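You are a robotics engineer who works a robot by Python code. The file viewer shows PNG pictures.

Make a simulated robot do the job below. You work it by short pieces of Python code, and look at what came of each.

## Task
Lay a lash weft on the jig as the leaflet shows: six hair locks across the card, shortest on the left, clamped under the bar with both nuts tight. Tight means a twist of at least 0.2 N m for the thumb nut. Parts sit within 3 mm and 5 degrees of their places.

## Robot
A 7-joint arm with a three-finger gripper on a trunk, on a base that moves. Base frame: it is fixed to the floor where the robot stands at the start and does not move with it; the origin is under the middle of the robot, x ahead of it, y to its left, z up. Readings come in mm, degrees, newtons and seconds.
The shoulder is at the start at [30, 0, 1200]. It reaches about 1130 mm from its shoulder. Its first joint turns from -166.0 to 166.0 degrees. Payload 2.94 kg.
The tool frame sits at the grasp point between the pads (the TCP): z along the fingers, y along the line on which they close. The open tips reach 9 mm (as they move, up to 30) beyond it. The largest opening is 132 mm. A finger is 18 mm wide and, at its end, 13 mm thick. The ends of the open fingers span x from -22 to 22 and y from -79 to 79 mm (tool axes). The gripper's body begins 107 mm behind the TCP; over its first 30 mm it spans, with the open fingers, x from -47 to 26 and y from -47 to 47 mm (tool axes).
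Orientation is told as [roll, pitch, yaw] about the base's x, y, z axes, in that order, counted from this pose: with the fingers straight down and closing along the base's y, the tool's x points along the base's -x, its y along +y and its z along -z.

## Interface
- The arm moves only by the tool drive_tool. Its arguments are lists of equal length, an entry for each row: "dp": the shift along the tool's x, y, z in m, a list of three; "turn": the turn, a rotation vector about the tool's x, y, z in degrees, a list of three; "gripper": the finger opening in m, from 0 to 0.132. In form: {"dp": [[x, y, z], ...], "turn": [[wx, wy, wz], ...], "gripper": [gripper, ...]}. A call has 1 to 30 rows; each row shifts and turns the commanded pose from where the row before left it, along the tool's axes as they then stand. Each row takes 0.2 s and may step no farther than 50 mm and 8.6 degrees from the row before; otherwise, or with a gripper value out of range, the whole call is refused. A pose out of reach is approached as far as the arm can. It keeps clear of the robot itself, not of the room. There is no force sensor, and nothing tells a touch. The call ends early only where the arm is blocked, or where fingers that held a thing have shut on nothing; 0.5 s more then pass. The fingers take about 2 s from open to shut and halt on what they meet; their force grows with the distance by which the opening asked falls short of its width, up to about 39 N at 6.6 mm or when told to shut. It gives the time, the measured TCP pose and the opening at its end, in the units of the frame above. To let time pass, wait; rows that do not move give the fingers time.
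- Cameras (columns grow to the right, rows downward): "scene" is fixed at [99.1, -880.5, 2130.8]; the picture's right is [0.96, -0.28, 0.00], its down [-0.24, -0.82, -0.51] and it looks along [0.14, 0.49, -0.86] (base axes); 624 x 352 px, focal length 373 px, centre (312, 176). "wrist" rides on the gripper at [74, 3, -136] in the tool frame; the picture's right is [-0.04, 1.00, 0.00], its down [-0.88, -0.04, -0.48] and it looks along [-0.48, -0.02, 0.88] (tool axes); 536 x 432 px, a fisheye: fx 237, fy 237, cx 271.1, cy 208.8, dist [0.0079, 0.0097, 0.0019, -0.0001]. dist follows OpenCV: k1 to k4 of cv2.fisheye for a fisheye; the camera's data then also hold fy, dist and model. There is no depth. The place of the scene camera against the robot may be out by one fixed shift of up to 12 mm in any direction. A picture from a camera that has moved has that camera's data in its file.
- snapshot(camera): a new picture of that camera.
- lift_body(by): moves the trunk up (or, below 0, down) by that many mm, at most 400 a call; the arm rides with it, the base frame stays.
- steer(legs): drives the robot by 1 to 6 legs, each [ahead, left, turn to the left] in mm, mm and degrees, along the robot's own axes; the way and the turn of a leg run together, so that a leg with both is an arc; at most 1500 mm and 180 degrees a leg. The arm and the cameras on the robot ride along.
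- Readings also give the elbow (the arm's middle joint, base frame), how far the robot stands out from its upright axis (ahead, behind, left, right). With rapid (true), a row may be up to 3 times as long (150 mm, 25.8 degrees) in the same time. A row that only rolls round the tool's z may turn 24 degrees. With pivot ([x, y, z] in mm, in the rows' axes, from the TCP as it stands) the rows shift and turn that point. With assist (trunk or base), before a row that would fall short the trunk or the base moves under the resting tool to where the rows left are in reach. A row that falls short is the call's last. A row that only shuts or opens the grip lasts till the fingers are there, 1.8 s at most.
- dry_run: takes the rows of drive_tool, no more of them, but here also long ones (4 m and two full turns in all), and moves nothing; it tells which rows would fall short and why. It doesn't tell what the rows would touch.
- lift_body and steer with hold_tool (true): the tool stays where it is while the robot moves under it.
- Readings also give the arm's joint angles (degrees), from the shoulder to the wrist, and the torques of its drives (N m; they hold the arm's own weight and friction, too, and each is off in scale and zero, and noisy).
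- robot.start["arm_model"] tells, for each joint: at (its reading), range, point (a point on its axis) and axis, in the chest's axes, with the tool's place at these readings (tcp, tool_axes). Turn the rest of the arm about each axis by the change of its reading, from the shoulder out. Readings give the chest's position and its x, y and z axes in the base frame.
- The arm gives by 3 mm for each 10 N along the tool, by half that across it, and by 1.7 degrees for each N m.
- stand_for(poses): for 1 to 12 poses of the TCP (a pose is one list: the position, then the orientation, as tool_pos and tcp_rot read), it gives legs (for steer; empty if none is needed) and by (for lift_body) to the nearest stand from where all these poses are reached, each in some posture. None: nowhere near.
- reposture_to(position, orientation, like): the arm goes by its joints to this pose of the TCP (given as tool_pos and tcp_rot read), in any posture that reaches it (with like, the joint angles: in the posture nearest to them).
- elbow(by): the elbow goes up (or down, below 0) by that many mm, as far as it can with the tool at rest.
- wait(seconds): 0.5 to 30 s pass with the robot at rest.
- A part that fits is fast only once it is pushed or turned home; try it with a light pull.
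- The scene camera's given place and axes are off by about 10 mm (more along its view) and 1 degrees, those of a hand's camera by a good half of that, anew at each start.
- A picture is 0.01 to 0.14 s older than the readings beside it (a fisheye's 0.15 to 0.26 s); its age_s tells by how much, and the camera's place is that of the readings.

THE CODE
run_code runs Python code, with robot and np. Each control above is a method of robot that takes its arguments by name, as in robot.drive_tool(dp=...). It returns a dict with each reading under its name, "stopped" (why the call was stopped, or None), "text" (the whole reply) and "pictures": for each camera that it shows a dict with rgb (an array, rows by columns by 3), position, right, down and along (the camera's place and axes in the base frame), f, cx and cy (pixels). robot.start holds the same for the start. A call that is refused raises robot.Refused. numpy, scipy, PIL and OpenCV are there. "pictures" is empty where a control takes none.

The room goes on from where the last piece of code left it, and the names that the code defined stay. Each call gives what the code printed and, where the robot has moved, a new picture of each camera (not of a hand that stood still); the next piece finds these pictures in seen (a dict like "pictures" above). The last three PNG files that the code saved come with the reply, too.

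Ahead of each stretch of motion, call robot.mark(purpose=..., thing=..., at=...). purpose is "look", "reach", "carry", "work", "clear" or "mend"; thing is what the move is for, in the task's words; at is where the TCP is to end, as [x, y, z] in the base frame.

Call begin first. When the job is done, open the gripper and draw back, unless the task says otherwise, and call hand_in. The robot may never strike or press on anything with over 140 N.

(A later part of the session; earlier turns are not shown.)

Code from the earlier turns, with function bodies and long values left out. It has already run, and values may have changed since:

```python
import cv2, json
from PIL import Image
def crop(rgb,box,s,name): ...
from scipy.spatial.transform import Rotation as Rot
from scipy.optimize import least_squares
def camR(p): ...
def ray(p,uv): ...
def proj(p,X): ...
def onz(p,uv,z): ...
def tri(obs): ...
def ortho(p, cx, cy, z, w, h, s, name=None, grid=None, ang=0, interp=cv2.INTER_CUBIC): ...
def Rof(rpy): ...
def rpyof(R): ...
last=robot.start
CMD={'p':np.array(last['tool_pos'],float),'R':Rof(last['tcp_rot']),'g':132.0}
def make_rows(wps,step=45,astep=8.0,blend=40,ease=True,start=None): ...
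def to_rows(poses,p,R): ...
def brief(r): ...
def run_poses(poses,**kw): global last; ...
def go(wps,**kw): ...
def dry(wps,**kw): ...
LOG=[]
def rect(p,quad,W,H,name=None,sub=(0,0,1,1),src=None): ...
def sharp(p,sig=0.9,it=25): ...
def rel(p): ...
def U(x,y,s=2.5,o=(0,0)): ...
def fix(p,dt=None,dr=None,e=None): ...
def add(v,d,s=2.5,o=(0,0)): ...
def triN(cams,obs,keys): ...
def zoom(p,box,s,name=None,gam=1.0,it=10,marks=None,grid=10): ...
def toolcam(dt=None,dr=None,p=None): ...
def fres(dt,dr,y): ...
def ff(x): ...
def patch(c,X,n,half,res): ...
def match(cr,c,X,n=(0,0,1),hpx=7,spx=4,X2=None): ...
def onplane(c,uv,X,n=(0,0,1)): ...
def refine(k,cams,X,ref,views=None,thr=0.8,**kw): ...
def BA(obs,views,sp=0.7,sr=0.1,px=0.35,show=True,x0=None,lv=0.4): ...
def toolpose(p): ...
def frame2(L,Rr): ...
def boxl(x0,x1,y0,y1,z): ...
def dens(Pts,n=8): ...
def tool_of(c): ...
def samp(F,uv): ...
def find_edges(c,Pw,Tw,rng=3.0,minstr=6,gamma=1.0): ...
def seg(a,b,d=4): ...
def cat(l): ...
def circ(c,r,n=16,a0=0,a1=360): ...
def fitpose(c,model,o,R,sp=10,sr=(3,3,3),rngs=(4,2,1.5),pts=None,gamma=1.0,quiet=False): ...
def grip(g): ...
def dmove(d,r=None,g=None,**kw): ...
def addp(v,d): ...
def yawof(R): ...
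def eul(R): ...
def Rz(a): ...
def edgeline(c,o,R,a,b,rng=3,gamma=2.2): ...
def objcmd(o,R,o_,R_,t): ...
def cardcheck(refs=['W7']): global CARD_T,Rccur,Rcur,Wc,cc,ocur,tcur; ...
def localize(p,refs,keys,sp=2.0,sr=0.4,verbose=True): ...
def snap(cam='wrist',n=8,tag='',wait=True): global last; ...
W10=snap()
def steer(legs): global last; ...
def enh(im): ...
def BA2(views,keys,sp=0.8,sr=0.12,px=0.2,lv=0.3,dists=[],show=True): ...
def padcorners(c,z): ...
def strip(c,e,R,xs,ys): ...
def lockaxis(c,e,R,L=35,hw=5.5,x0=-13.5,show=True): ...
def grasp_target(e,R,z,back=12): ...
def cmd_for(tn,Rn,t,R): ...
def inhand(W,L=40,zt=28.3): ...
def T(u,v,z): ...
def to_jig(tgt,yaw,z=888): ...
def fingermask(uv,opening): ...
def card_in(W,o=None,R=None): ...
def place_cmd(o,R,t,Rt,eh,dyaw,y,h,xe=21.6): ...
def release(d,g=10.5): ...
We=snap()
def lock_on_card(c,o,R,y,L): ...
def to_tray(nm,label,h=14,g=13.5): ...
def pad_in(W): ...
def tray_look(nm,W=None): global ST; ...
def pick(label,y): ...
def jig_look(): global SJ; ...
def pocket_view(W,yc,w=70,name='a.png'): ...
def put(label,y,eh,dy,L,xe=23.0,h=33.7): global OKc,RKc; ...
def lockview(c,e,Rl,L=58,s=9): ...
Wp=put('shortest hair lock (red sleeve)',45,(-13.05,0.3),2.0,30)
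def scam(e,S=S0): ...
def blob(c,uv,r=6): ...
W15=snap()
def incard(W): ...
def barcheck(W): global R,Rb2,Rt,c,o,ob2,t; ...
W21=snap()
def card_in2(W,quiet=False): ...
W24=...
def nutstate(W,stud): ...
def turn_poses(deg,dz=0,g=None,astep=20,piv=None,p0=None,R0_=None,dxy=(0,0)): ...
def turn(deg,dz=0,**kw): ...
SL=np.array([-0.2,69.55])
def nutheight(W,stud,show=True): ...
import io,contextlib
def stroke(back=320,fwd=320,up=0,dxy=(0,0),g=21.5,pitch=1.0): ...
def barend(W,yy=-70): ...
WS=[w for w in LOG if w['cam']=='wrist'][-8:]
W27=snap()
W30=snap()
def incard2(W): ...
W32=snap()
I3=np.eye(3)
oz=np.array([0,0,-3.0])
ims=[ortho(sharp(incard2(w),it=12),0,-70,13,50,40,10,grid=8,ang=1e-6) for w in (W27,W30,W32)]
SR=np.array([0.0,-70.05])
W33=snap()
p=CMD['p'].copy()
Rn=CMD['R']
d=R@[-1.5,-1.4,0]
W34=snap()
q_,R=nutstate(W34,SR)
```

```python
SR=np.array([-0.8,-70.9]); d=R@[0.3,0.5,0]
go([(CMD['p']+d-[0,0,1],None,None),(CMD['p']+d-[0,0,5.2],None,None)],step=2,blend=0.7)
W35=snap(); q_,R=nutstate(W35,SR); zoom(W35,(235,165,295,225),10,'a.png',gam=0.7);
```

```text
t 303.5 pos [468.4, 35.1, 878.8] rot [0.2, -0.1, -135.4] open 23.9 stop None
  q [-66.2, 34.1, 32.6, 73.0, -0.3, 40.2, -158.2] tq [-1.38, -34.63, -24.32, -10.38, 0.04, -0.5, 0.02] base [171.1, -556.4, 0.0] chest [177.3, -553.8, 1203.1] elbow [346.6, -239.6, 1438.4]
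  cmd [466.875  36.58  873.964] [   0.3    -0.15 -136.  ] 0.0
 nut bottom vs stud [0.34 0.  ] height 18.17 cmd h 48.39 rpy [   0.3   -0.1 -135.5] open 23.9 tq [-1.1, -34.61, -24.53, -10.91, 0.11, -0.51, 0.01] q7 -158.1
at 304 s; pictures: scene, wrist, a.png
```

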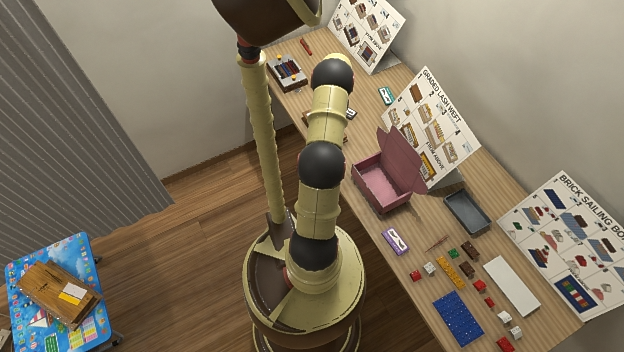

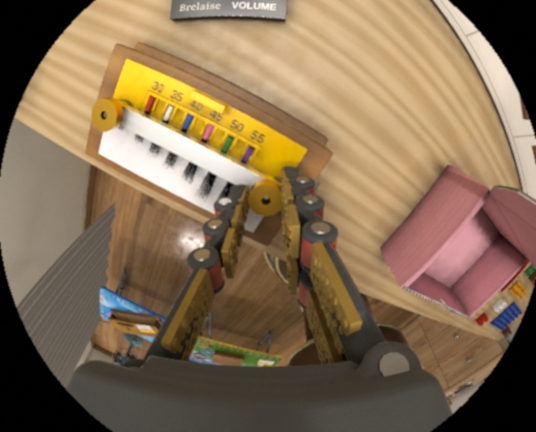

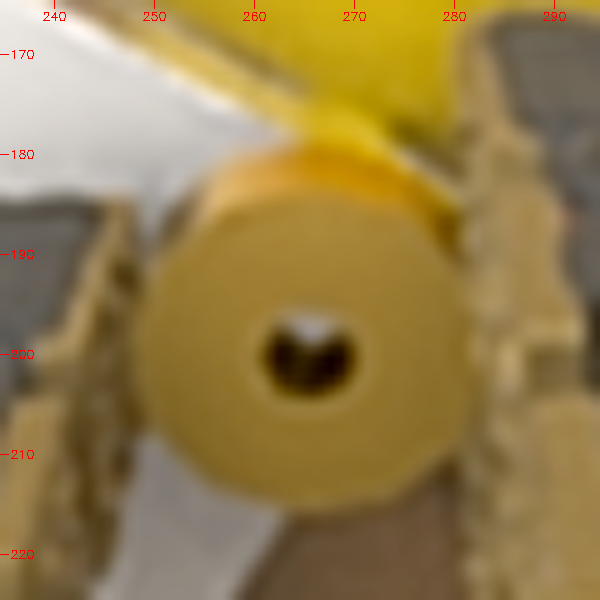

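```python
robot.mark(purpose='work',thing='right thumb nut',at=[468,35,873])
turn(320,-1.3,astep=18,dxy=(0,-0.3))
W=snap(); q_,R=nutstate(W,SR); SR=np.array([-0.3,-70.5]); h0=nutheight(W,SR); WR=[W]
for i in range(2):
    stroke(up=0.9 if i==0 else 0); W=snap(); hN=nutheight(W,SR); WR.append(W)
    if abs(last['joint torques'][6])>0.2: break
Image.fromarray(np.hstack([zoom(w,(245,178,287,220),10,gam=0.6,it=20) for w in WR])).save('a.png')
```

```text
t 308.2 pos [467.0, 34.7, 876.6] rot [0.2, -0.2, -95.6] open 23.9 stop None
  q [-66.2, 34.2, 32.6, 73.1, -0.3, 40.0, 162.0] tq [-1.01, -32.23, -22.03, -9.43, 0.16, -0.18, -0.1] base [171.1, -556.4, 0.0] chest [177.1, -554.1, 1203.1] elbow [346.6, -239.6, 1438.4]
  cmd [466.332  36.075 872.664] [  0.133  -0.308 -96.   ] 0.0
 nut bottom vs stud [ 0.51 -0.12] height 17.28 cmd h 47.32 rpy [  0.   -0.3 -95.7] open 23.9 tq [-1.09, -32.42, -21.99, -9.1, 0.03, -0.3, 0.05] q7 162.1
 nut top [  0.01 -70.63  31.39] px [265.5 200.4] | tcp [ -0.67 -70.12  52.08] open 23.9 tq [-1.09, -32.42, -21.99, -9.1, 0.03, -0.3, 0.05] q7 162.1
 gripped 24.3 [-0.97, -36.04, -23.26, -8.43, 0.14, 0.63, 0.01] -> end [-0.96, -35.51, -23.29, -8.63, 0.07, 0.94, -0.02] t 317.7
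 nut top [ -0.06 -70.62  30.22] px [265.5 201.9] | tcp [ -0.58 -69.68  49.54] open 24.3 tq [-1.0, -35.36, -23.26, -8.51, 0.13, 0.98, -0.07] q7 161.5
 gripped 24.3 [-0.23, -35.91, -24.34, -9.71, -0.22, 0.05, -0.01] -> end [-1.05, -35.58, -24.06, -9.28, 0.12, 0.11, -0.07] t 326.3
 nut top [ -0.04 -70.61  29.69] px [265.6 201.5] | tcp [ -0.83 -70.05  48.61] open 24.3 tq [-1.14, -35.55, -24.35, -9.73, 0.15, 0.12, -0.11] q7 161.4
at 327 s; pictures: scene, wrist, a.png
```

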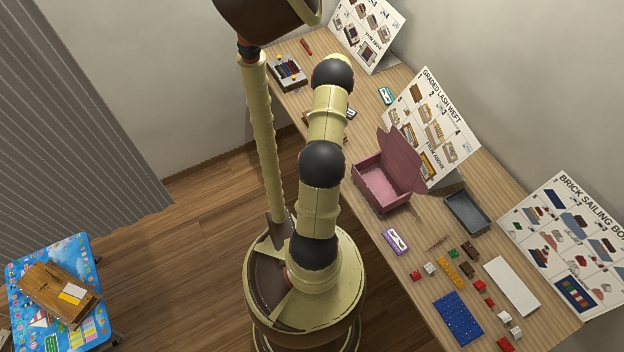

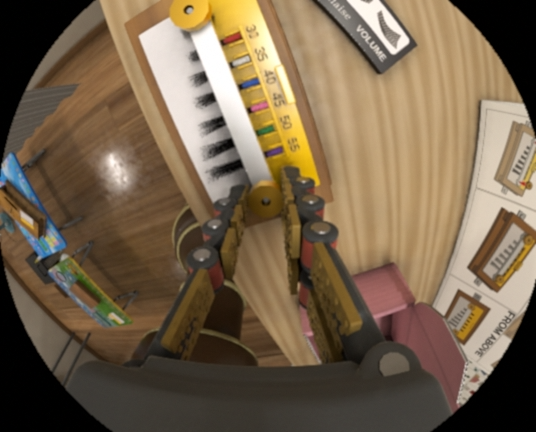

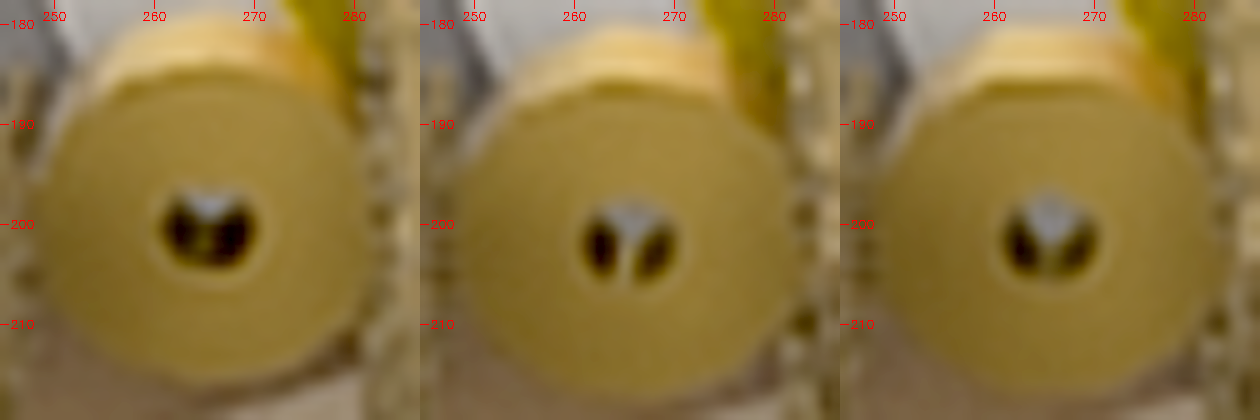

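```python
for i in range(3):
    stroke(up=1.8 if i==0 else 0,dxy=(0.15,-0.05) if i==0 else (0,0)); W=snap(); hN=nutheight(W,SR); WR.append(W)
    if abs(last['joint torques'][6])>0.2: break
Image.fromarray(np.hstack([zoom(w,(245,178,287,220),9,gam=0.6,it=20) for w in WR[-4:]])).save('a.png')
ortho(sharp(incard2(W),it=10),0,0,3,180,100,7,'b.png',grid=9,ang=1e-6);
```

```text
gripped 24.3 [-1.2, -36.43, -25.15, -10.35, 0.29, -0.22, -0.1] -> end [-1.4, -33.54, -23.45, -9.58, 0.14, 0.16, 0.0] t 335.7
 nut top [ -0.12 -70.58  28.7 ] px [265.5 200.6] | tcp [ -0.8  -70.1   48.92] open 24.3 tq [-0.96, -33.8, -23.21, -9.4, 0.22, 0.07, -0.04] q7 161.4
 gripped 24.3 [-1.0, -35.51, -24.84, -10.23, -0.03, 0.1, 0.01] -> end [-0.77, -36.12, -25.73, -11.24, 0.24, -0.24, 0.02] t 344.9
 nut top [ -0.09 -70.58  28.05] px [265.4 200.9] | tcp [ -0.99 -70.63  46.88] open 24.3 tq [-0.91, -36.38, -26.12, -11.59, 0.05, -0.49, -0.03] q7 161.4
 gripped 24.1 [-1.4, -38.13, -26.03, -10.8, 0.09, 0.0, 0.02] -> end [-2.04, -35.77, -24.76, -9.8, 0.11, 0.34, -0.22] t 354.6
 nut top [  0.67 -70.91  21.49] px [266.4 198.6] | tcp [ -0.45 -69.86  45.89] open 24.5 tq [-1.74, -35.97, -24.98, -10.29, 0.21, -0.15, -0.09] q7 161.5
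at 355 s; pictures: scene, wrist, a.png, b.png
```

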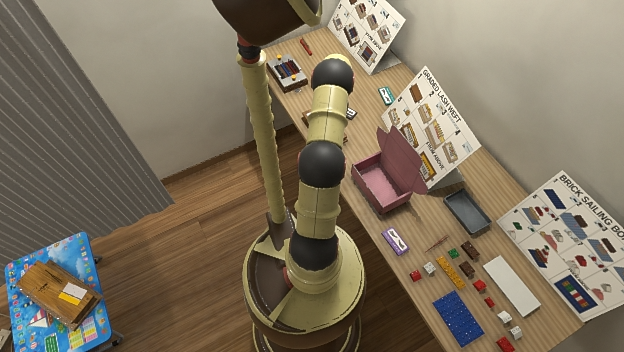

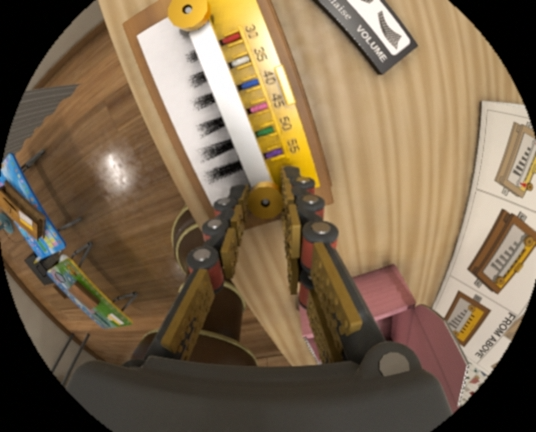

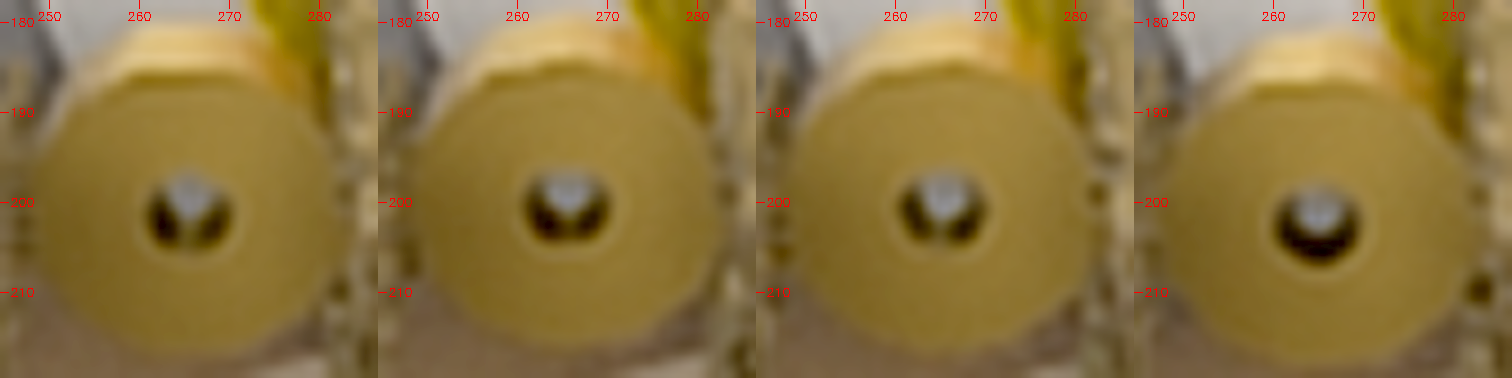

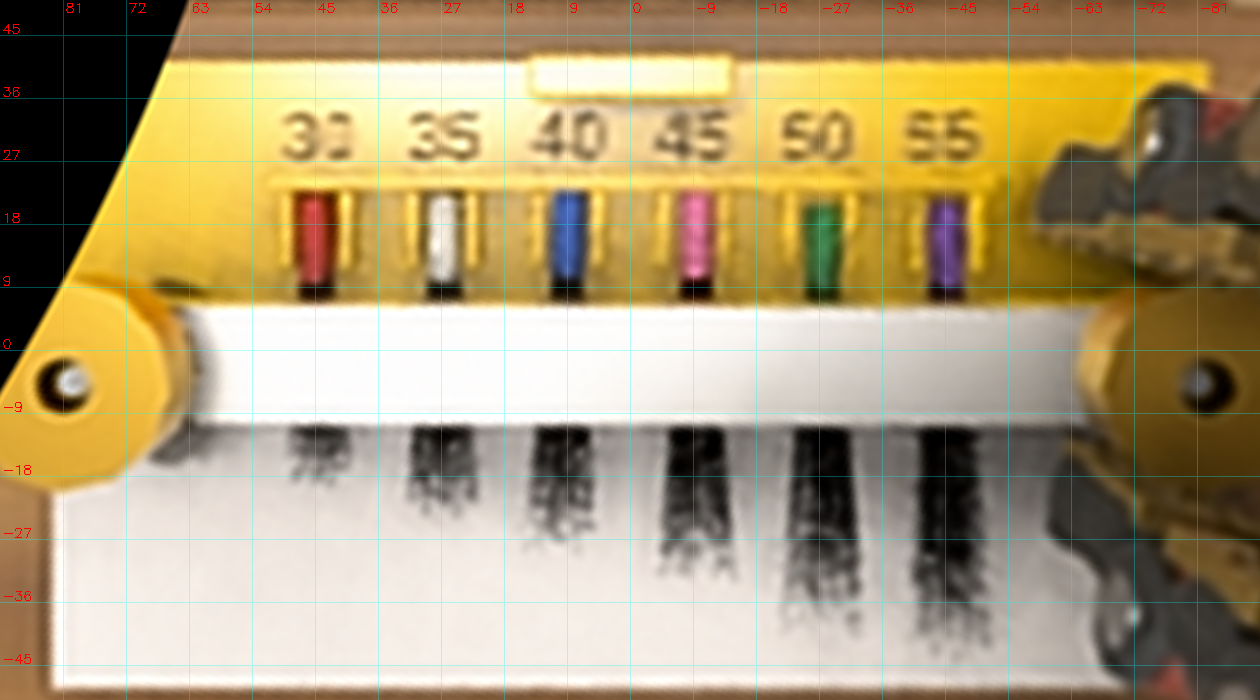

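```python
def lag():
    return np.degrees(Rot.from_matrix(Rof(last['tcp_rot']).T@CMD['R']).as_rotvec())[2]
def creep(total,stepdeg=40,thr=0.15):
    done=0
    while done<total-1e-6:
        s_=min(stepdeg,total-done)
        with contextlib.redirect_stdout(io.StringIO()): turn(s_,-s_/360*0.7,astep=12)
        done+=s_; tq=last['joint torques']; print(f' +{done:.0f} q7 {last["joint angles"][6]} tq7 {tq[6]} lag {lag():.2f} open {last["opening"]} z {last["tool_pos"][2]} tq {tq}')
        if abs(tq[6]+0.04)>thr: break
    return done
print(lag())
stroke(fwd=0,up=2.0,dxy=(0.25,-0.1)); print(lag())
creep(320,40,0.2)
W=snap(); card_in2(W); brief(last); WR.append(W); zoom(W,(235,165,295,225),10,'a.png',gam=0.7);
```

```text
0.9997343699113239
 gripped 24.5 [-1.44, -36.61, -25.36, -10.57, 0.17, -0.33, 0.03] -> end [-1.44, -36.61, -25.36, -10.57, 0.17, -0.33, 0.03] t 360.2
0.9978449665880124
 +40 q7 -119.0 tq7 0.17 lag 1.50 open 24.0 z 872.6 tq [-1.75, -35.69, -24.51, -9.88, 0.37, 0.0, 0.17]
 card [452.585 103.78  825.166] [ 0.029 -0.082 12.479] | tcp in card [  1.254 -70.853  47.817] rel rpy [  0.133   0.156 172.909]
t 362.1 pos [468.8, 34.7, 872.6] rot [0.1, 0.3, -174.6] open 24.0 stop None
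  q [-66.1, 34.7, 32.0, 73.6, -0.5, 39.3, -118.9] tq [-1.69, -35.32, -24.8, -10.52, 0.42, 0.21, 0.13] base [171.2, -556.4, 0.0] chest [177.6, -552.4, 1202.9] elbow [341.7, -240.5, 1439.2]
  cmd [467.823  35.938 872.844] [   0.326    0.078 -175.999] 21.5
at 362 s; pictures: scene, wrist, a.png
```

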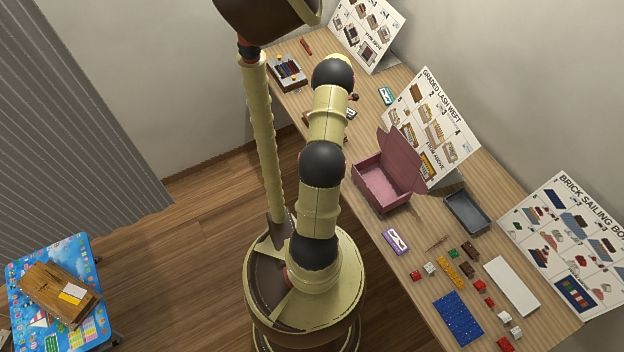

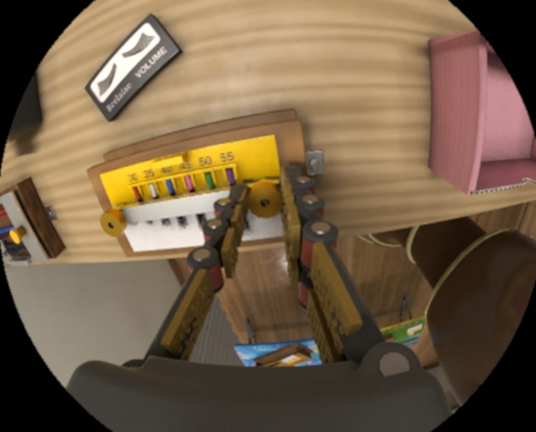

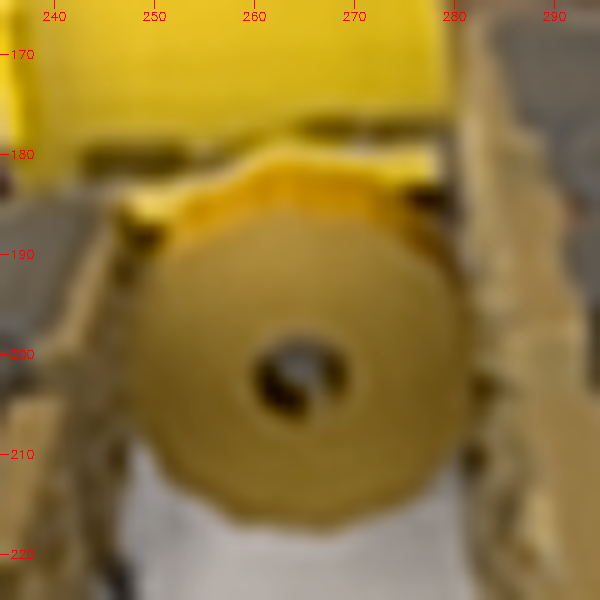

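```python
def polyangle(W,z=20.5,n=12,show=True):
    c=toolcam(p=W); best=None
    ctr=onplane(c,(265,201.5),np.array([0,0,z]))
    ang=np.r_[np.arange(-50,51,2.),np.arange(125,236,2.)]; a=np.radians(ang); dirs=np.stack([np.cos(a),np.sin(a),0*a],1); tang=np.stack([-np.sin(a),np.cos(a),0*a],1)
    for rg in (2.2,1.6):
        e,nn,ok=find_edges(c,ctr+12.75*dirs,tang,rg,minstr=1.5); Q=onz(c,e[ok],z)
        s=least_squares(lambda p:(np.linalg.norm(Q[:,:2]-p,axis=1)-12.75)/0.25,ctr[:2],loss='cauchy'); ctr=np.r_[s.x,z]
    out=[]
    for th in np.arange(0,360/n,1.):
        def f(p):
            d=Q[:,:2]-p[:2]; t_=(np.degrees(np.arctan2(d[:,1],d[:,0]))-th)%(360/n)-180/n; return (np.linalg.norm(d,axis=1)*np.cos(np.radians(t_))-p[2])/0.12
        out.append(least_squares(f,np.r_[ctr[:2],12.6],loss='cauchy').cost)
    th=int(np.argmin(out))
    if show: print('  corner angle in hand',th,'contrast',round(max(out)/min(out),1),'centre',ctr[:2].round(2),'world',round((th-W['rot'][2])%(360/n),1))
    return th
for w in WR: polyangle(w)
def tq7(n=1):
    global last
    v=[last['joint torques'][6]]
    for i in range(n): last=robot.wait(seconds=0.5); snap.t=last['time']; v.append(last['joint torques'][6])
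    return np.round(v,2)
grip(0); W=snap(); polyangle(W); WT=[W]
for i in range(2):
    creep(10,10,9); v=tq7(1); W=snap(); print('  tq7',v,'lag',round(lag(),2)); polyangle(W); WT.append(W)
    if v.mean()>0.42: break
Image.fromarray(np.hstack([zoom(w,(243,178,287,222),10,gam=0.6,it=20) for w in WT])).save('a.png')
```

```text
corner angle in hand 7 contrast 1.7 centre [-0.24  1.11] world 12.6
  corner angle in hand 27 contrast 1.8 centre [-1.34  1.03] world 2.2
  corner angle in hand 18 contrast 1.9 centre [-0.99  1.08] world 22.9
  corner angle in hand 5 contrast 1.8 centre [-0.32  1.32] world 10.1
  corner angle in hand 8 contrast 1.8 centre [-0.67  0.75] world 13.1
  corner angle in hand 12 contrast 2.1 centre [-2.07  0.62] world 17.0
  corner angle in hand 24 contrast 2.1 centre [-1.58  0.21] world 18.6
t 362.8 pos [468.8, 34.7, 872.6] rot [0.1, 0.3, -174.6] open 24.0 stop None
  q [-66.1, 34.7, 32.0, 73.6, -0.5, 39.3, -118.8] tq [-2.04, -35.79, -24.79, -10.37, 0.4, 0.17, 0.01] base [171.1, -556.4, 0.0] chest [177.6, -552.4, 1202.9] elbow [341.7, -240.5, 1439.2]
  cmd [467.823  35.938 872.844] [   0.326    0.078 -175.999] 0
  corner angle in hand 24 contrast 2.1 centre [-1.62  0.22] world 18.6
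 +10 q7 -109.5 tq7 0.37 lag 2.00 open 24.0 z 872.6 tq [-1.51, -35.83, -25.05, -10.49, 0.83, -0.03, 0.37]
  tq7 [0.37 0.22] lag 1.8
  corner angle in hand 21 contrast 1.8 centre [-1.74  0.28] world 25.2
 +10 q7 -100.1 tq7 0.61 lag 2.70 open 24.3 z 872.5 tq [-2.02, -36.32, -24.85, -9.81, 0.99, -0.28, 0.61]
  tq7 [0.61 0.44] lag 2.1
  corner angle in hand 18 contrast 1.8 centre [-2.06  0.07] world 1.9
at 365 s; pictures: scene, wrist, a.png
```

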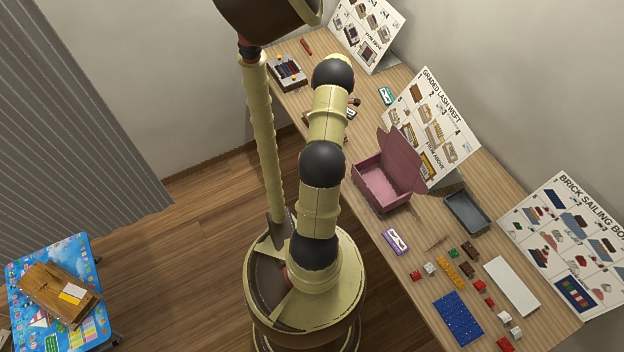

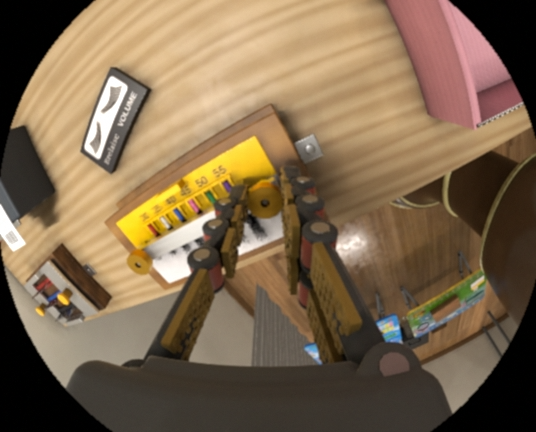

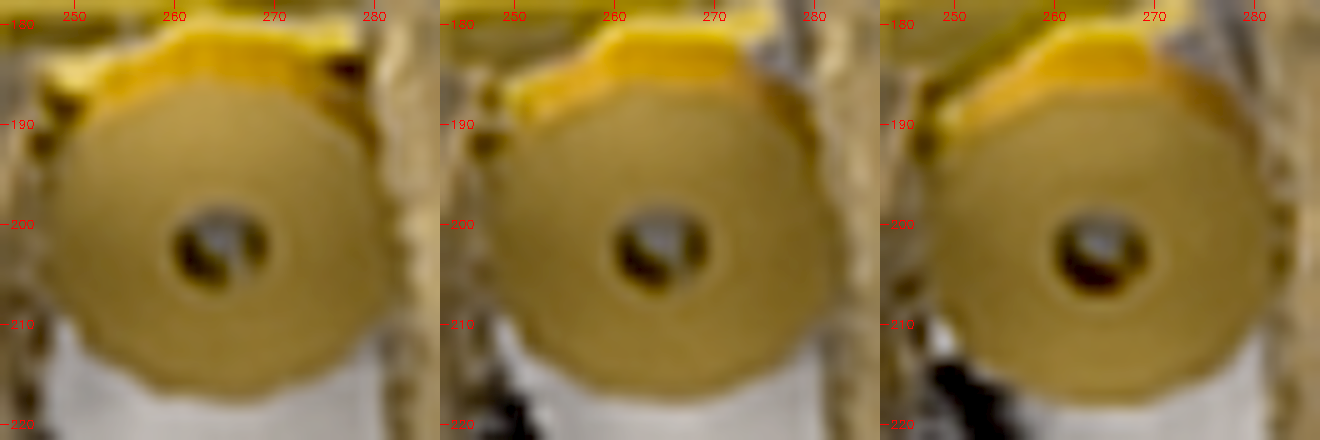

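```python
c,o,R,t,Rt=card_in2(W); OKc,RKc=o,R
def hop(dy,label,back=0):
    ps=turn_poses(-1.2); p,Rn,_=ps[-1]; ps+=[(p,Rn,35)]
    p2=p+RKc@np.array(dy,float); R2=Rn@Rz(-back)
    robot.mark(purpose='reach',thing=label,at=(p2+[0,0,2]).tolist())
    ps+=make_rows([(p+[0,0,32],None,36),(p2+[0,0,32],R2,36),(p2+[0,0,14],None,36)],step=20,blend=12,start=dict(p=p,R=Rn,g=35))
    run_poses(ps)
hop([0,139.8,0],'left thumb nut')
W=snap(); c,o,R,t,Rt=card_in2(W); brief(last); zoom(W,(225,155,305,235),9,'a.png',gam=0.7);
ortho(sharp(incard2(W),it=10),0,0,3,180,100,7,'b.png',grid=9,ang=1e-6);
```

```text
card [452.196 104.074 824.664] [ 0.096 -0.073 12.406] | tcp in card [  1.313 -71.618  47.824] rel rpy [  0.163   0.415 153.777]
t 368.8 pos [437.1, 170.8, 889.0] rot [0.4, 0.2, 166.7] open 35.3 stop None
  q [-72.5, 51.5, 21.0, 53.2, -0.3, 54.1, -93.9] tq [-0.72, -43.41, -27.02, -12.17, -0.03, 0.09, -0.04] base [171.1, -556.4, 0.0] chest [176.4, -552.4, 1203.7] elbow [322.6, -178.4, 1370.0]
  cmd [437.971 172.265 887.042] [  0.284   0.179 165.201] 36.0
 card [453.253 103.839 826.193] [-0.016 -0.138 12.387] | tcp in card [-1.726 69.297 62.325] rel rpy [  0.254   0.025 154.076]
t 369.3 pos [437.2, 170.9, 889.2] rot [0.3, 0.2, 166.7] open 35.3 stop None
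  q [-72.4, 51.5, 21.0, 53.3, -0.3, 54.0, -93.9] tq [-0.04, -42.79, -26.42, -11.72, -0.03, 0.05, -0.05] base [171.1, -556.4, 0.0] chest [176.3, -552.5, 1203.7] elbow [322.6, -178.4, 1370.0]
  cmd [437.971 172.265 887.042] [  0.284   0.179 165.201] 36.0
at 369 s; pictures: scene, wrist, a.png, b.png
```

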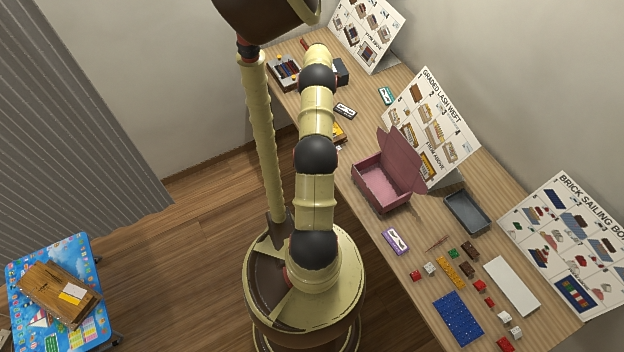

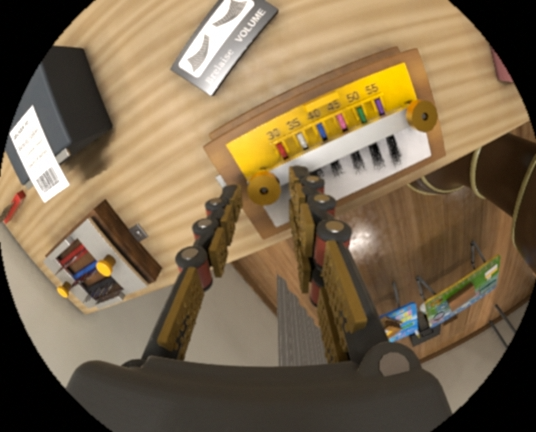

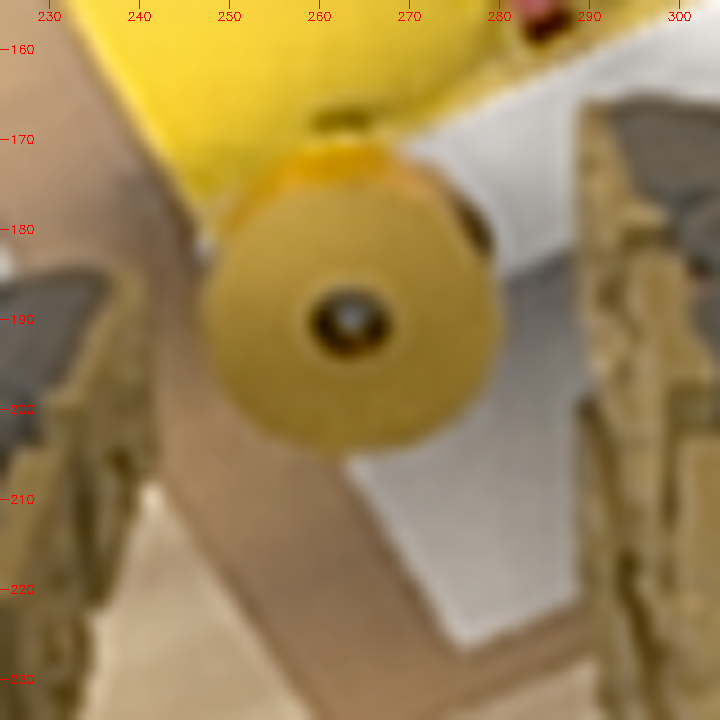

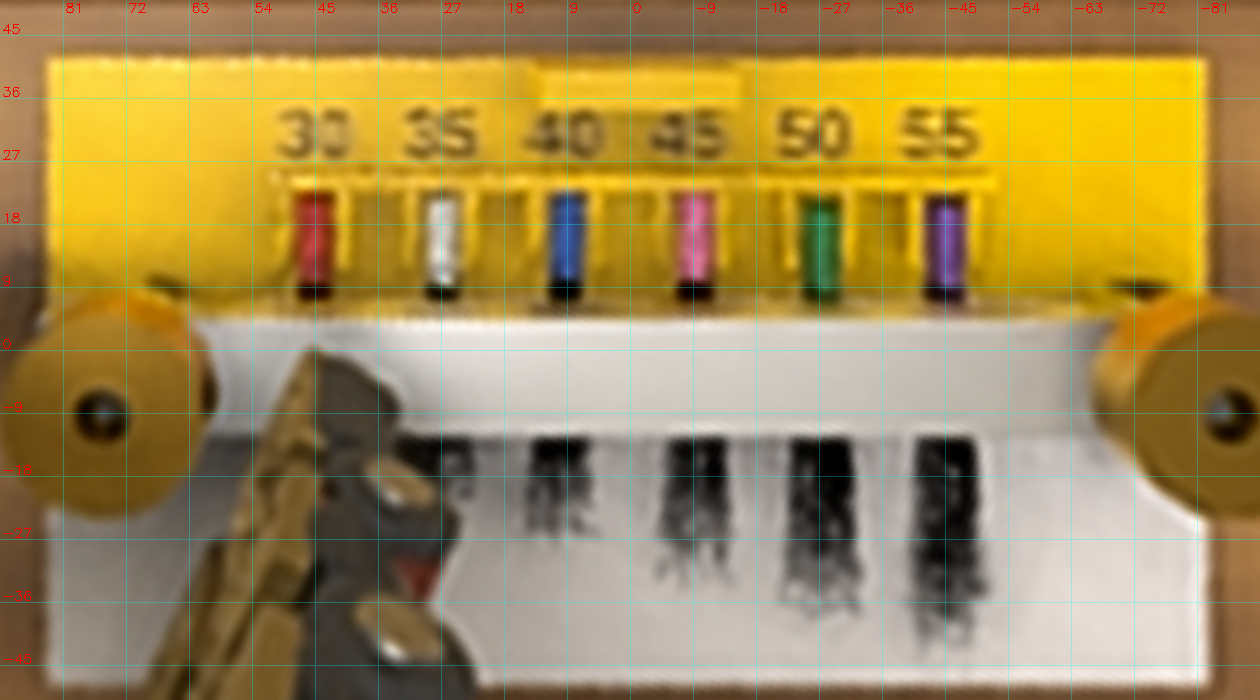

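```python
import inspect
print(CMD)
brief(last)
W=robot.snapshot(camera='wrist')['pictures']['wrist']
from PIL import Image
Image.fromarray(W['rgb']).resize((1072,864),Image.LANCZOS).save('a.png')
```

```text
{'p': array([437.971, 172.265, 887.042]), 'R': array([[ 0.967, -0.255,  0.002],
       [-0.255, -0.967, -0.006],
       [ 0.003,  0.005, -1.   ]]), 'g': 36.0}
t 369.3 pos [437.2, 170.9, 889.2] rot [0.3, 0.2, 166.7] open 35.3 stop None
  q [-72.4, 51.5, 21.0, 53.3, -0.3, 54.0, -93.9] tq [-0.04, -42.79, -26.42, -11.72, -0.03, 0.05, -0.05] base [171.1, -556.4, 0.0] chest [176.3, -552.5, 1203.7] elbow [322.6, -178.4, 1370.0]
  cmd [437.971 172.265 887.042] [  0.284   0.179 165.201] 36.0
at 369 s; pictures: a.png
```

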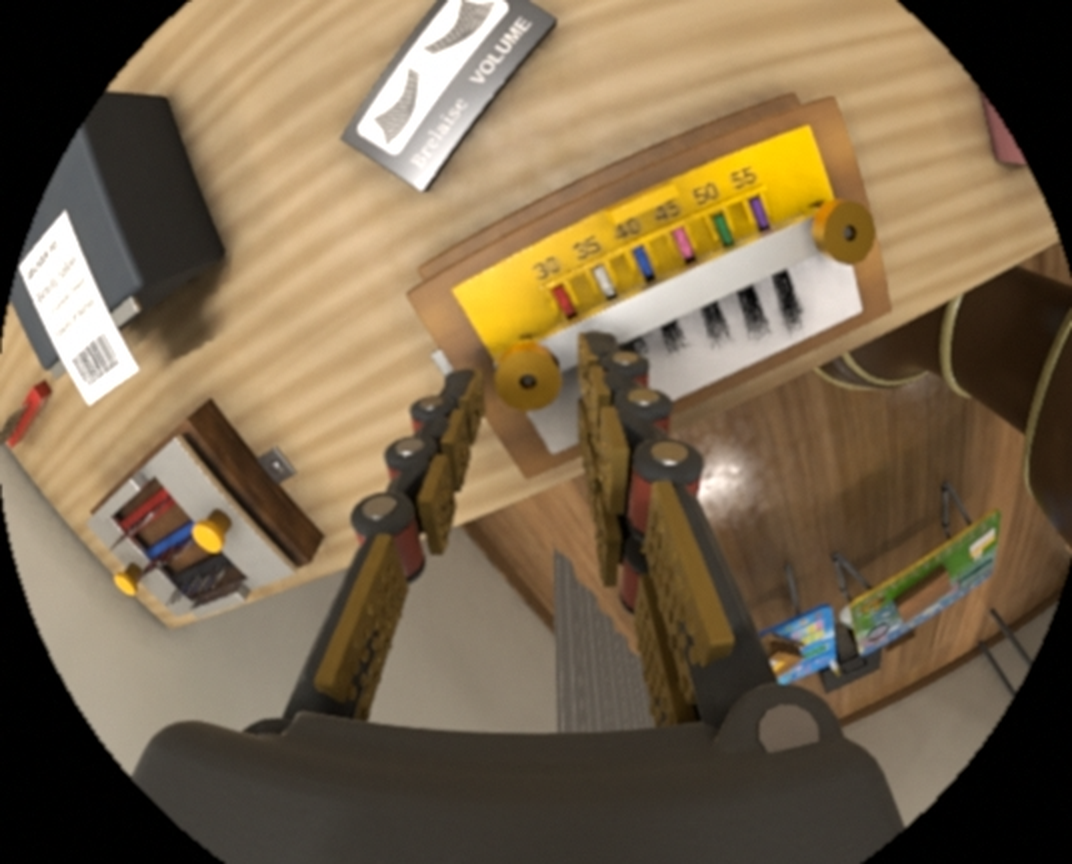

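```python
tgt=CMD['p']+RKc@np.array([1.9,0.5,0])+np.array([0,0,-14.])
robot.mark(purpose='reach',thing='left thumb nut',at=(tgt+[0,0,2]).tolist())
go([(tgt,None,None)],step=6)
grip(0)
W=snap()
brief(last); print(lag())
c,o,R,t,Rt=card_in2(W); print(t)
polyangle(W)
zoom(W,(200,130,340,270),6,'a.png',1.0)
```

```text
t 370.7 pos [437.3, 172.4, 873.5] rot [0.3, 0.2, 166.7] open 35.3 stop None
  q [-72.3, 53.0, 21.0, 52.3, -0.3, 53.4, -94.0] tq [0.25, -42.32, -26.74, -11.65, 0.05, 0.17, -0.07] base [171.1, -556.4, 0.0] chest [176.3, -552.4, 1203.7] elbow [325.9, -175.1, 1359.0]
  cmd [439.719 173.162 873.045] [  0.284   0.179 165.201] 36.0
t 371.9 pos [437.8, 172.0, 873.2] rot [0.4, 0.2, 166.7] open 24.2 stop None
  q [-72.3, 53.1, 21.0, 52.4, -0.2, 53.5, -94.1] tq [-0.3, -43.46, -27.31, -12.53, -0.21, -0.64, 0.04] base [171.1, -556.4, 0.0] chest [176.2, -552.8, 1203.7] elbow [325.9, -175.1, 1359.0]
  cmd [439.719 173.162 873.045] [  0.284   0.179 165.201] 0
t 372.4 pos [437.8, 172.0, 873.2] rot [0.4, 0.2, 166.7] open 24.2 stop None
  q [-72.3, 53.1, 21.0, 52.3, -0.3, 53.5, -94.1] tq [0.02, -43.47, -27.98, -12.92, 0.01, -0.61, -0.01] base [171.1, -556.4, 0.0] chest [176.2, -552.9, 1203.7] elbow [325.9, -175.1, 1359.0]
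  cmd [439.719 173.162 873.045] [  0.284   0.179 165.201] 0
1.4990038556910832
 card [452.381 104.628 825.997] [-0.041 -0.172 12.523] | tcp in card [ 0.097 69.555 47.8  ] rel rpy [  0.334  -0.023 154.077]
[437.247 172.552 873.747]
  corner angle in hand 8 contrast 1.4 centre [-0.23  0.06] world 21.3
at 372 s; pictures: scene, wrist, a.png
```

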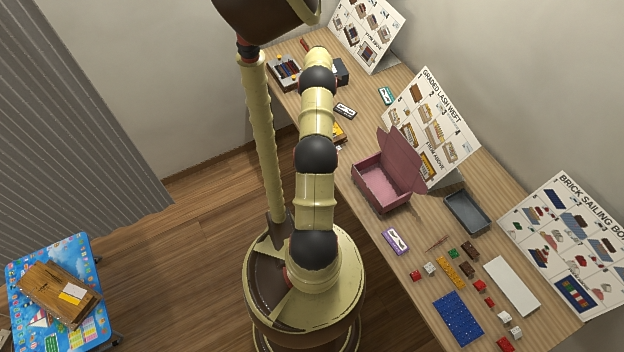

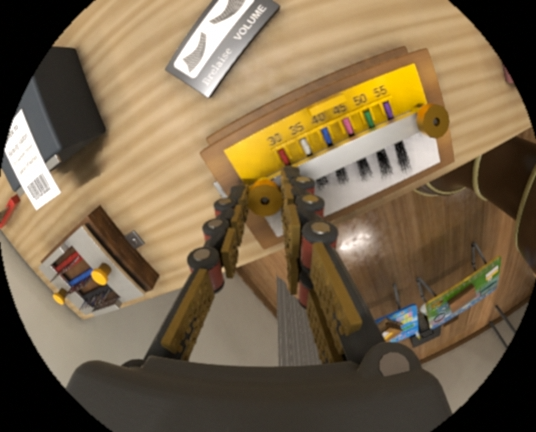

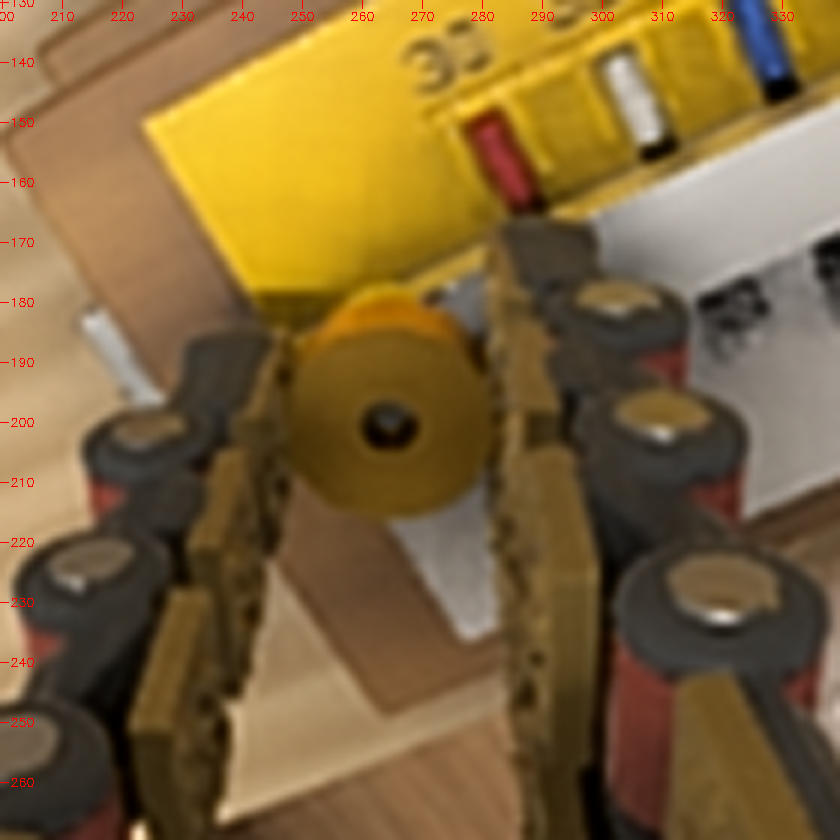

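```python
robot.mark(purpose='work',thing='left thumb nut',at=[437.8,172.0,873])
d=creep(200,25,0.15)
print(d)
```

```text
+25 q7 -69.6 tq7 0.25 lag 1.60 open 24.2 z 872.7 tq [1.29, -43.04, -26.11, -11.13, -0.48, 0.1, 0.25]
25
at 374 s; pictures: scene, wrist
```

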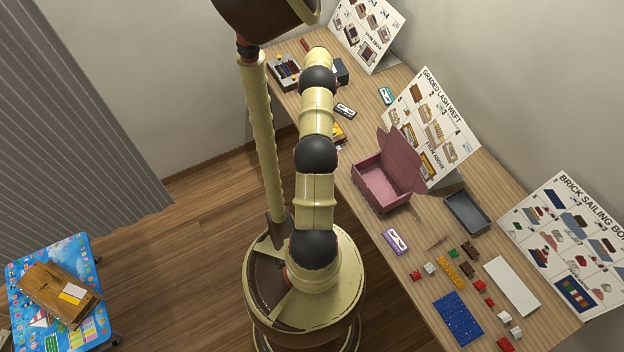

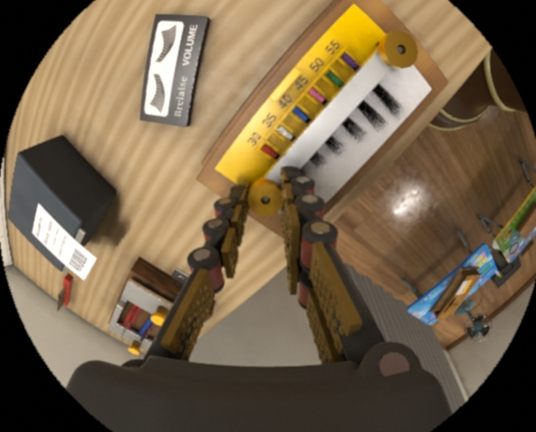

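```python
W=snap(); polyangle(W); print(last['joint torques'],lag())
d=creep(10,10,0.15)
W=snap(); polyangle(W); print(last['joint torques'],lag())
zoom(W,(200,130,340,270),6,'a.png',1.0)
```

```text
corner angle in hand 29 contrast 1.6 centre [0.3  0.49] world 7.3
[1.42, -42.08, -25.95, -11.24, -0.54, 0.88, 0.09] 1.4994343363946354
 +10 q7 -59.3 tq7 0.27 lag 1.60 open 24.2 z 872.8 tq [0.05, -44.78, -26.81, -11.4, -0.1, 0.68, 0.27]
  corner angle in hand 17 contrast 1.7 centre [-0.62  0.85] world 5.2
[0.24, -44.26, -26.87, -11.06, 0.21, 0.72, 0.22] 1.5993645662087355
at 375 s; pictures: scene, wrist, a.png
```

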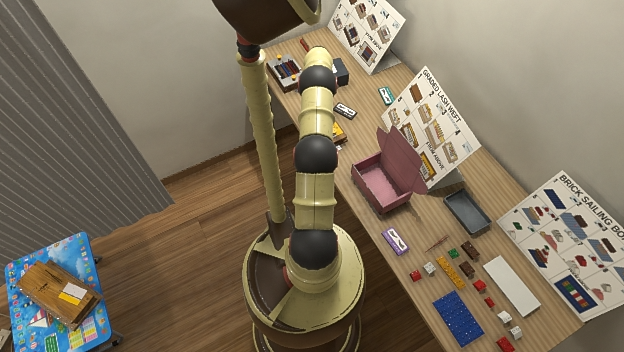

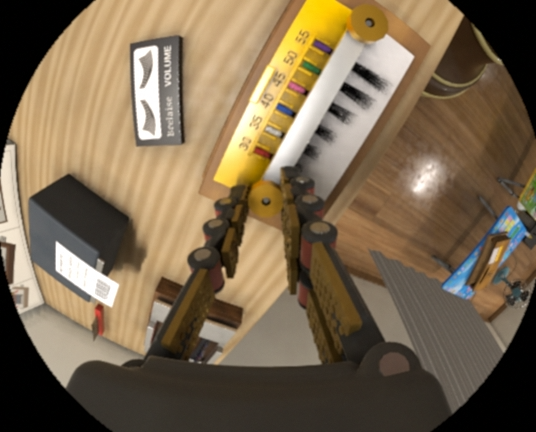

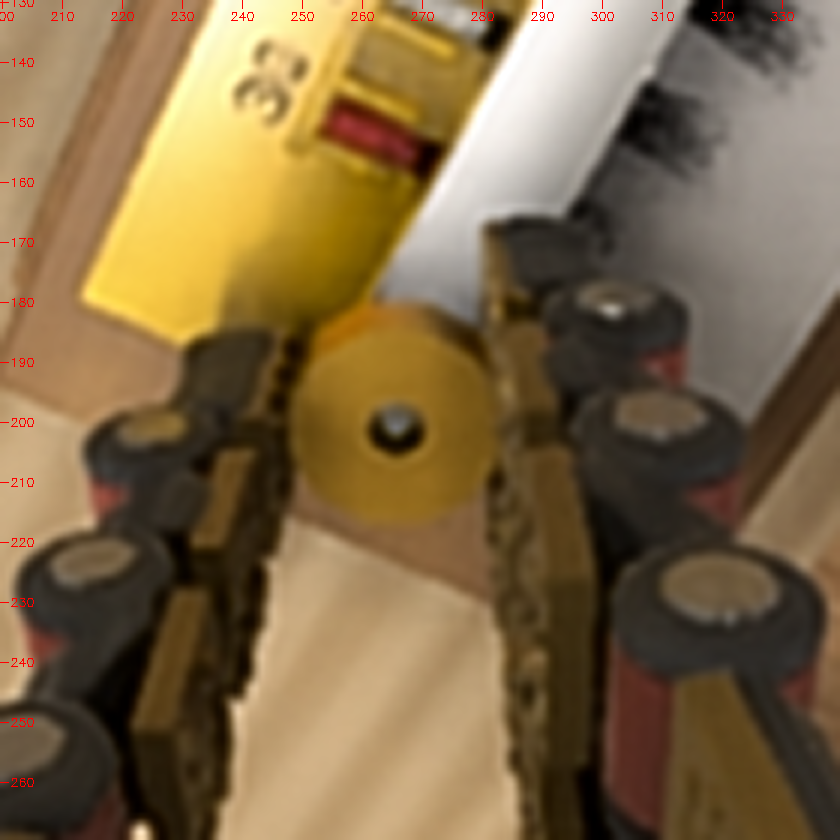

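```python
d=creep(10,10,0.15)
W=snap(); polyangle(W); print(last['joint torques'],lag())
zoom(W,(200,130,340,270),6,'a.png',1.0)
```

```text
+10 q7 -49.6 tq7 0.22 lag 1.90 open 24.2 z 872.3 tq [-0.76, -46.57, -28.21, -11.88, 0.46, 1.01, 0.22]
  corner angle in hand 7 contrast 2.2 centre [-1.46  0.78] world 5.0
[-1.12, -46.13, -28.1, -11.87, 0.47, 0.73, 0.21] 1.7994079357466124
at 376 s; pictures: scene, wrist, a.png
```

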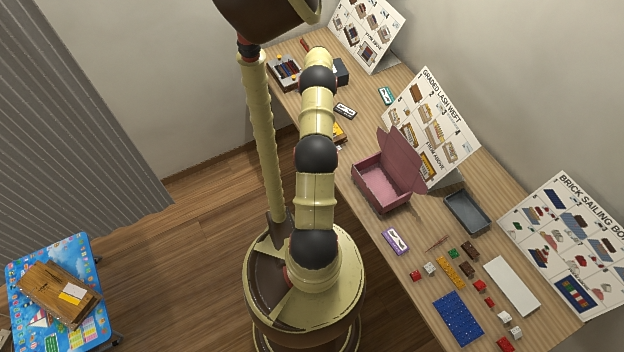

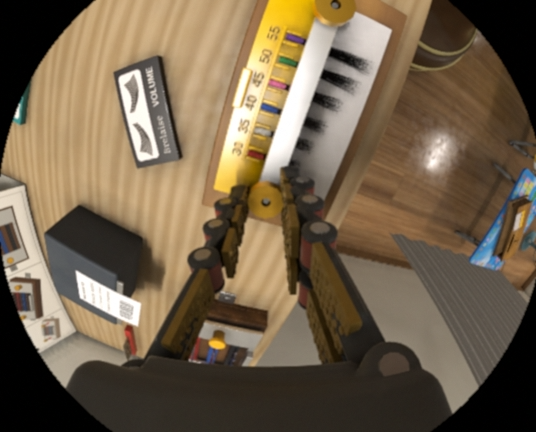

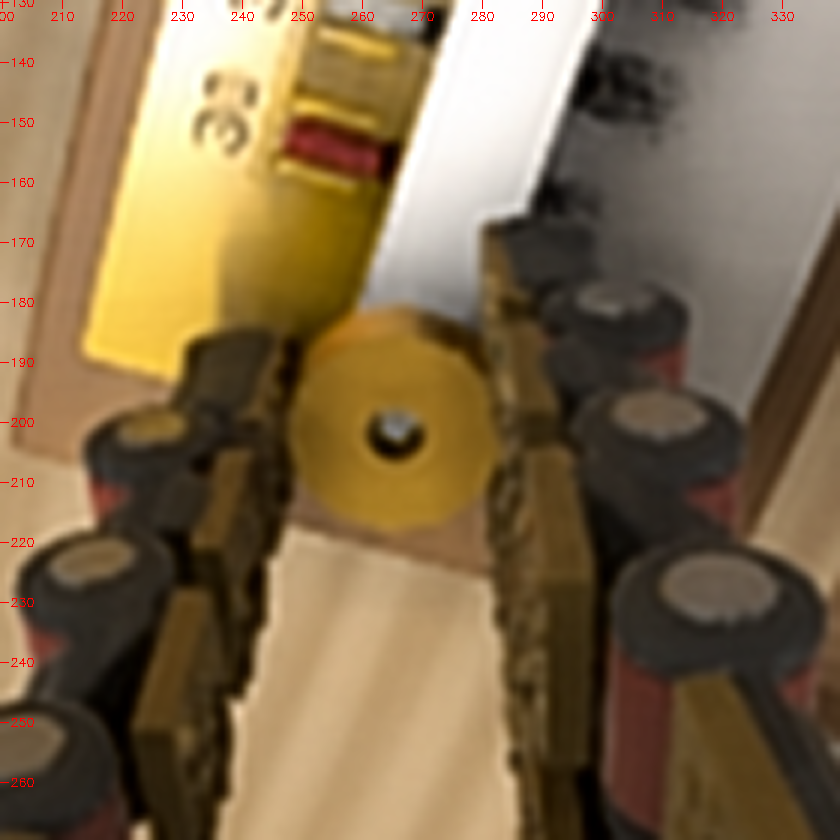

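```python
L=LOG[-12:]
tiles=[]
for i,w in enumerate(L):
    if w['cam']!='wrist': continue
    print(i,w['tcp'],w['rot'],w['open'],w['q'][6])
    if w['open']<27:
        polyangle(w)
        try:
            with contextlib.redirect_stdout(io.StringIO()): h=nutheight(w,SL if w['tcp'][1]>100 else SR)
            print('   h',round(h,2))
        except Exception as ex: print('  err',ex)
    im=sharp(w,it=20)['rgb'][176:226,240:290]
    im=cv2.resize(im,None,fx=7,fy=7,interpolation=cv2.INTER_CUBIC).copy()
    cv2.putText(im,f"{i} q7 {w['q'][6]} o {w['open']}",(4,16),cv2.FONT_HERSHEY_SIMPLEX,0.55,(255,0,0),1)
    tiles.append(im)
while len(tiles)%4: tiles.append(np.zeros_like(tiles[0]))
Image.fromarray(np.vstack([np.hstack(tiles[i:i+4]) for i in range(0,len(tiles),4)])).save('a.png')
```

```text
0 [467.3  35.2 873.3] [ -0.1  -0.3 -95.1] 24.3 161.4
  corner angle in hand 5 contrast 1.8 centre [-0.32  1.32] world 10.1
   h 28.68
1 [466.8  34.8 871.9] [  0.2  -0.2 -95.1] 24.3 161.4
  corner angle in hand 8 contrast 1.8 centre [-0.67  0.75] world 13.1
   h 28.05
2 [467.6  35.9 871.7] [  0.1  -0.2 -95. ] 24.5 161.5
  corner angle in hand 12 contrast 2.1 centre [-2.07  0.62] world 17.0
   h 21.55
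3 [468.8  34.7 872.6] [   0.1    0.3 -174.6] 24.0 -118.9
  corner angle in hand 24 contrast 2.1 centre [-1.58  0.21] world 18.6
   h 26.55
4 [468.8  34.7 872.6] [   0.1    0.3 -174.6] 24.0 -118.8
  corner angle in hand 24 contrast 2.1 centre [-1.62  0.22] world 18.6
   h 27.62
5 [468.9  34.6 872.5] [  0.2   0.2 175.8] 24.0 -109.2
  corner angle in hand 21 contrast 1.8 centre [-1.74  0.28] world 25.2
   h 27.23
6 [469.1  34.3 872.5] [  0.1   0.3 166.1] 24.3 -99.4
  corner angle in hand 18 contrast 1.8 centre [-2.06  0.07] world 1.9
   h 19.6
7 [437.2 170.9 889.2] [  0.3   0.2 166.7] 35.3 -93.9
8 [437.8 172.  873.2] [  0.4   0.2 166.7] 24.2 -94.1
  corner angle in hand 8 contrast 1.4 centre [-0.23  0.06] world 21.3
   h 27.61
9 [437.4 172.  872.6] [ -0.1  -0.1 141.7] 24.2 -69.5
  corner angle in hand 29 contrast 1.6 centre [0.3  0.49] world 7.3
   h 27.76
10 [439.1 171.6 872.8] [  0.    0.2 131.8] 24.2 -59.2
  corner angle in hand 17 contrast 1.7 centre [-0.62  0.85] world 5.2
   h 28.34
11 [438.5 171.  872.3] [  0.1   0.3 122. ] 24.2 -49.5
  corner angle in hand 7 contrast 2.2 centre [-1.46  0.78] world 5.0
   h 28.55
at 376 s; pictures: a.png
```

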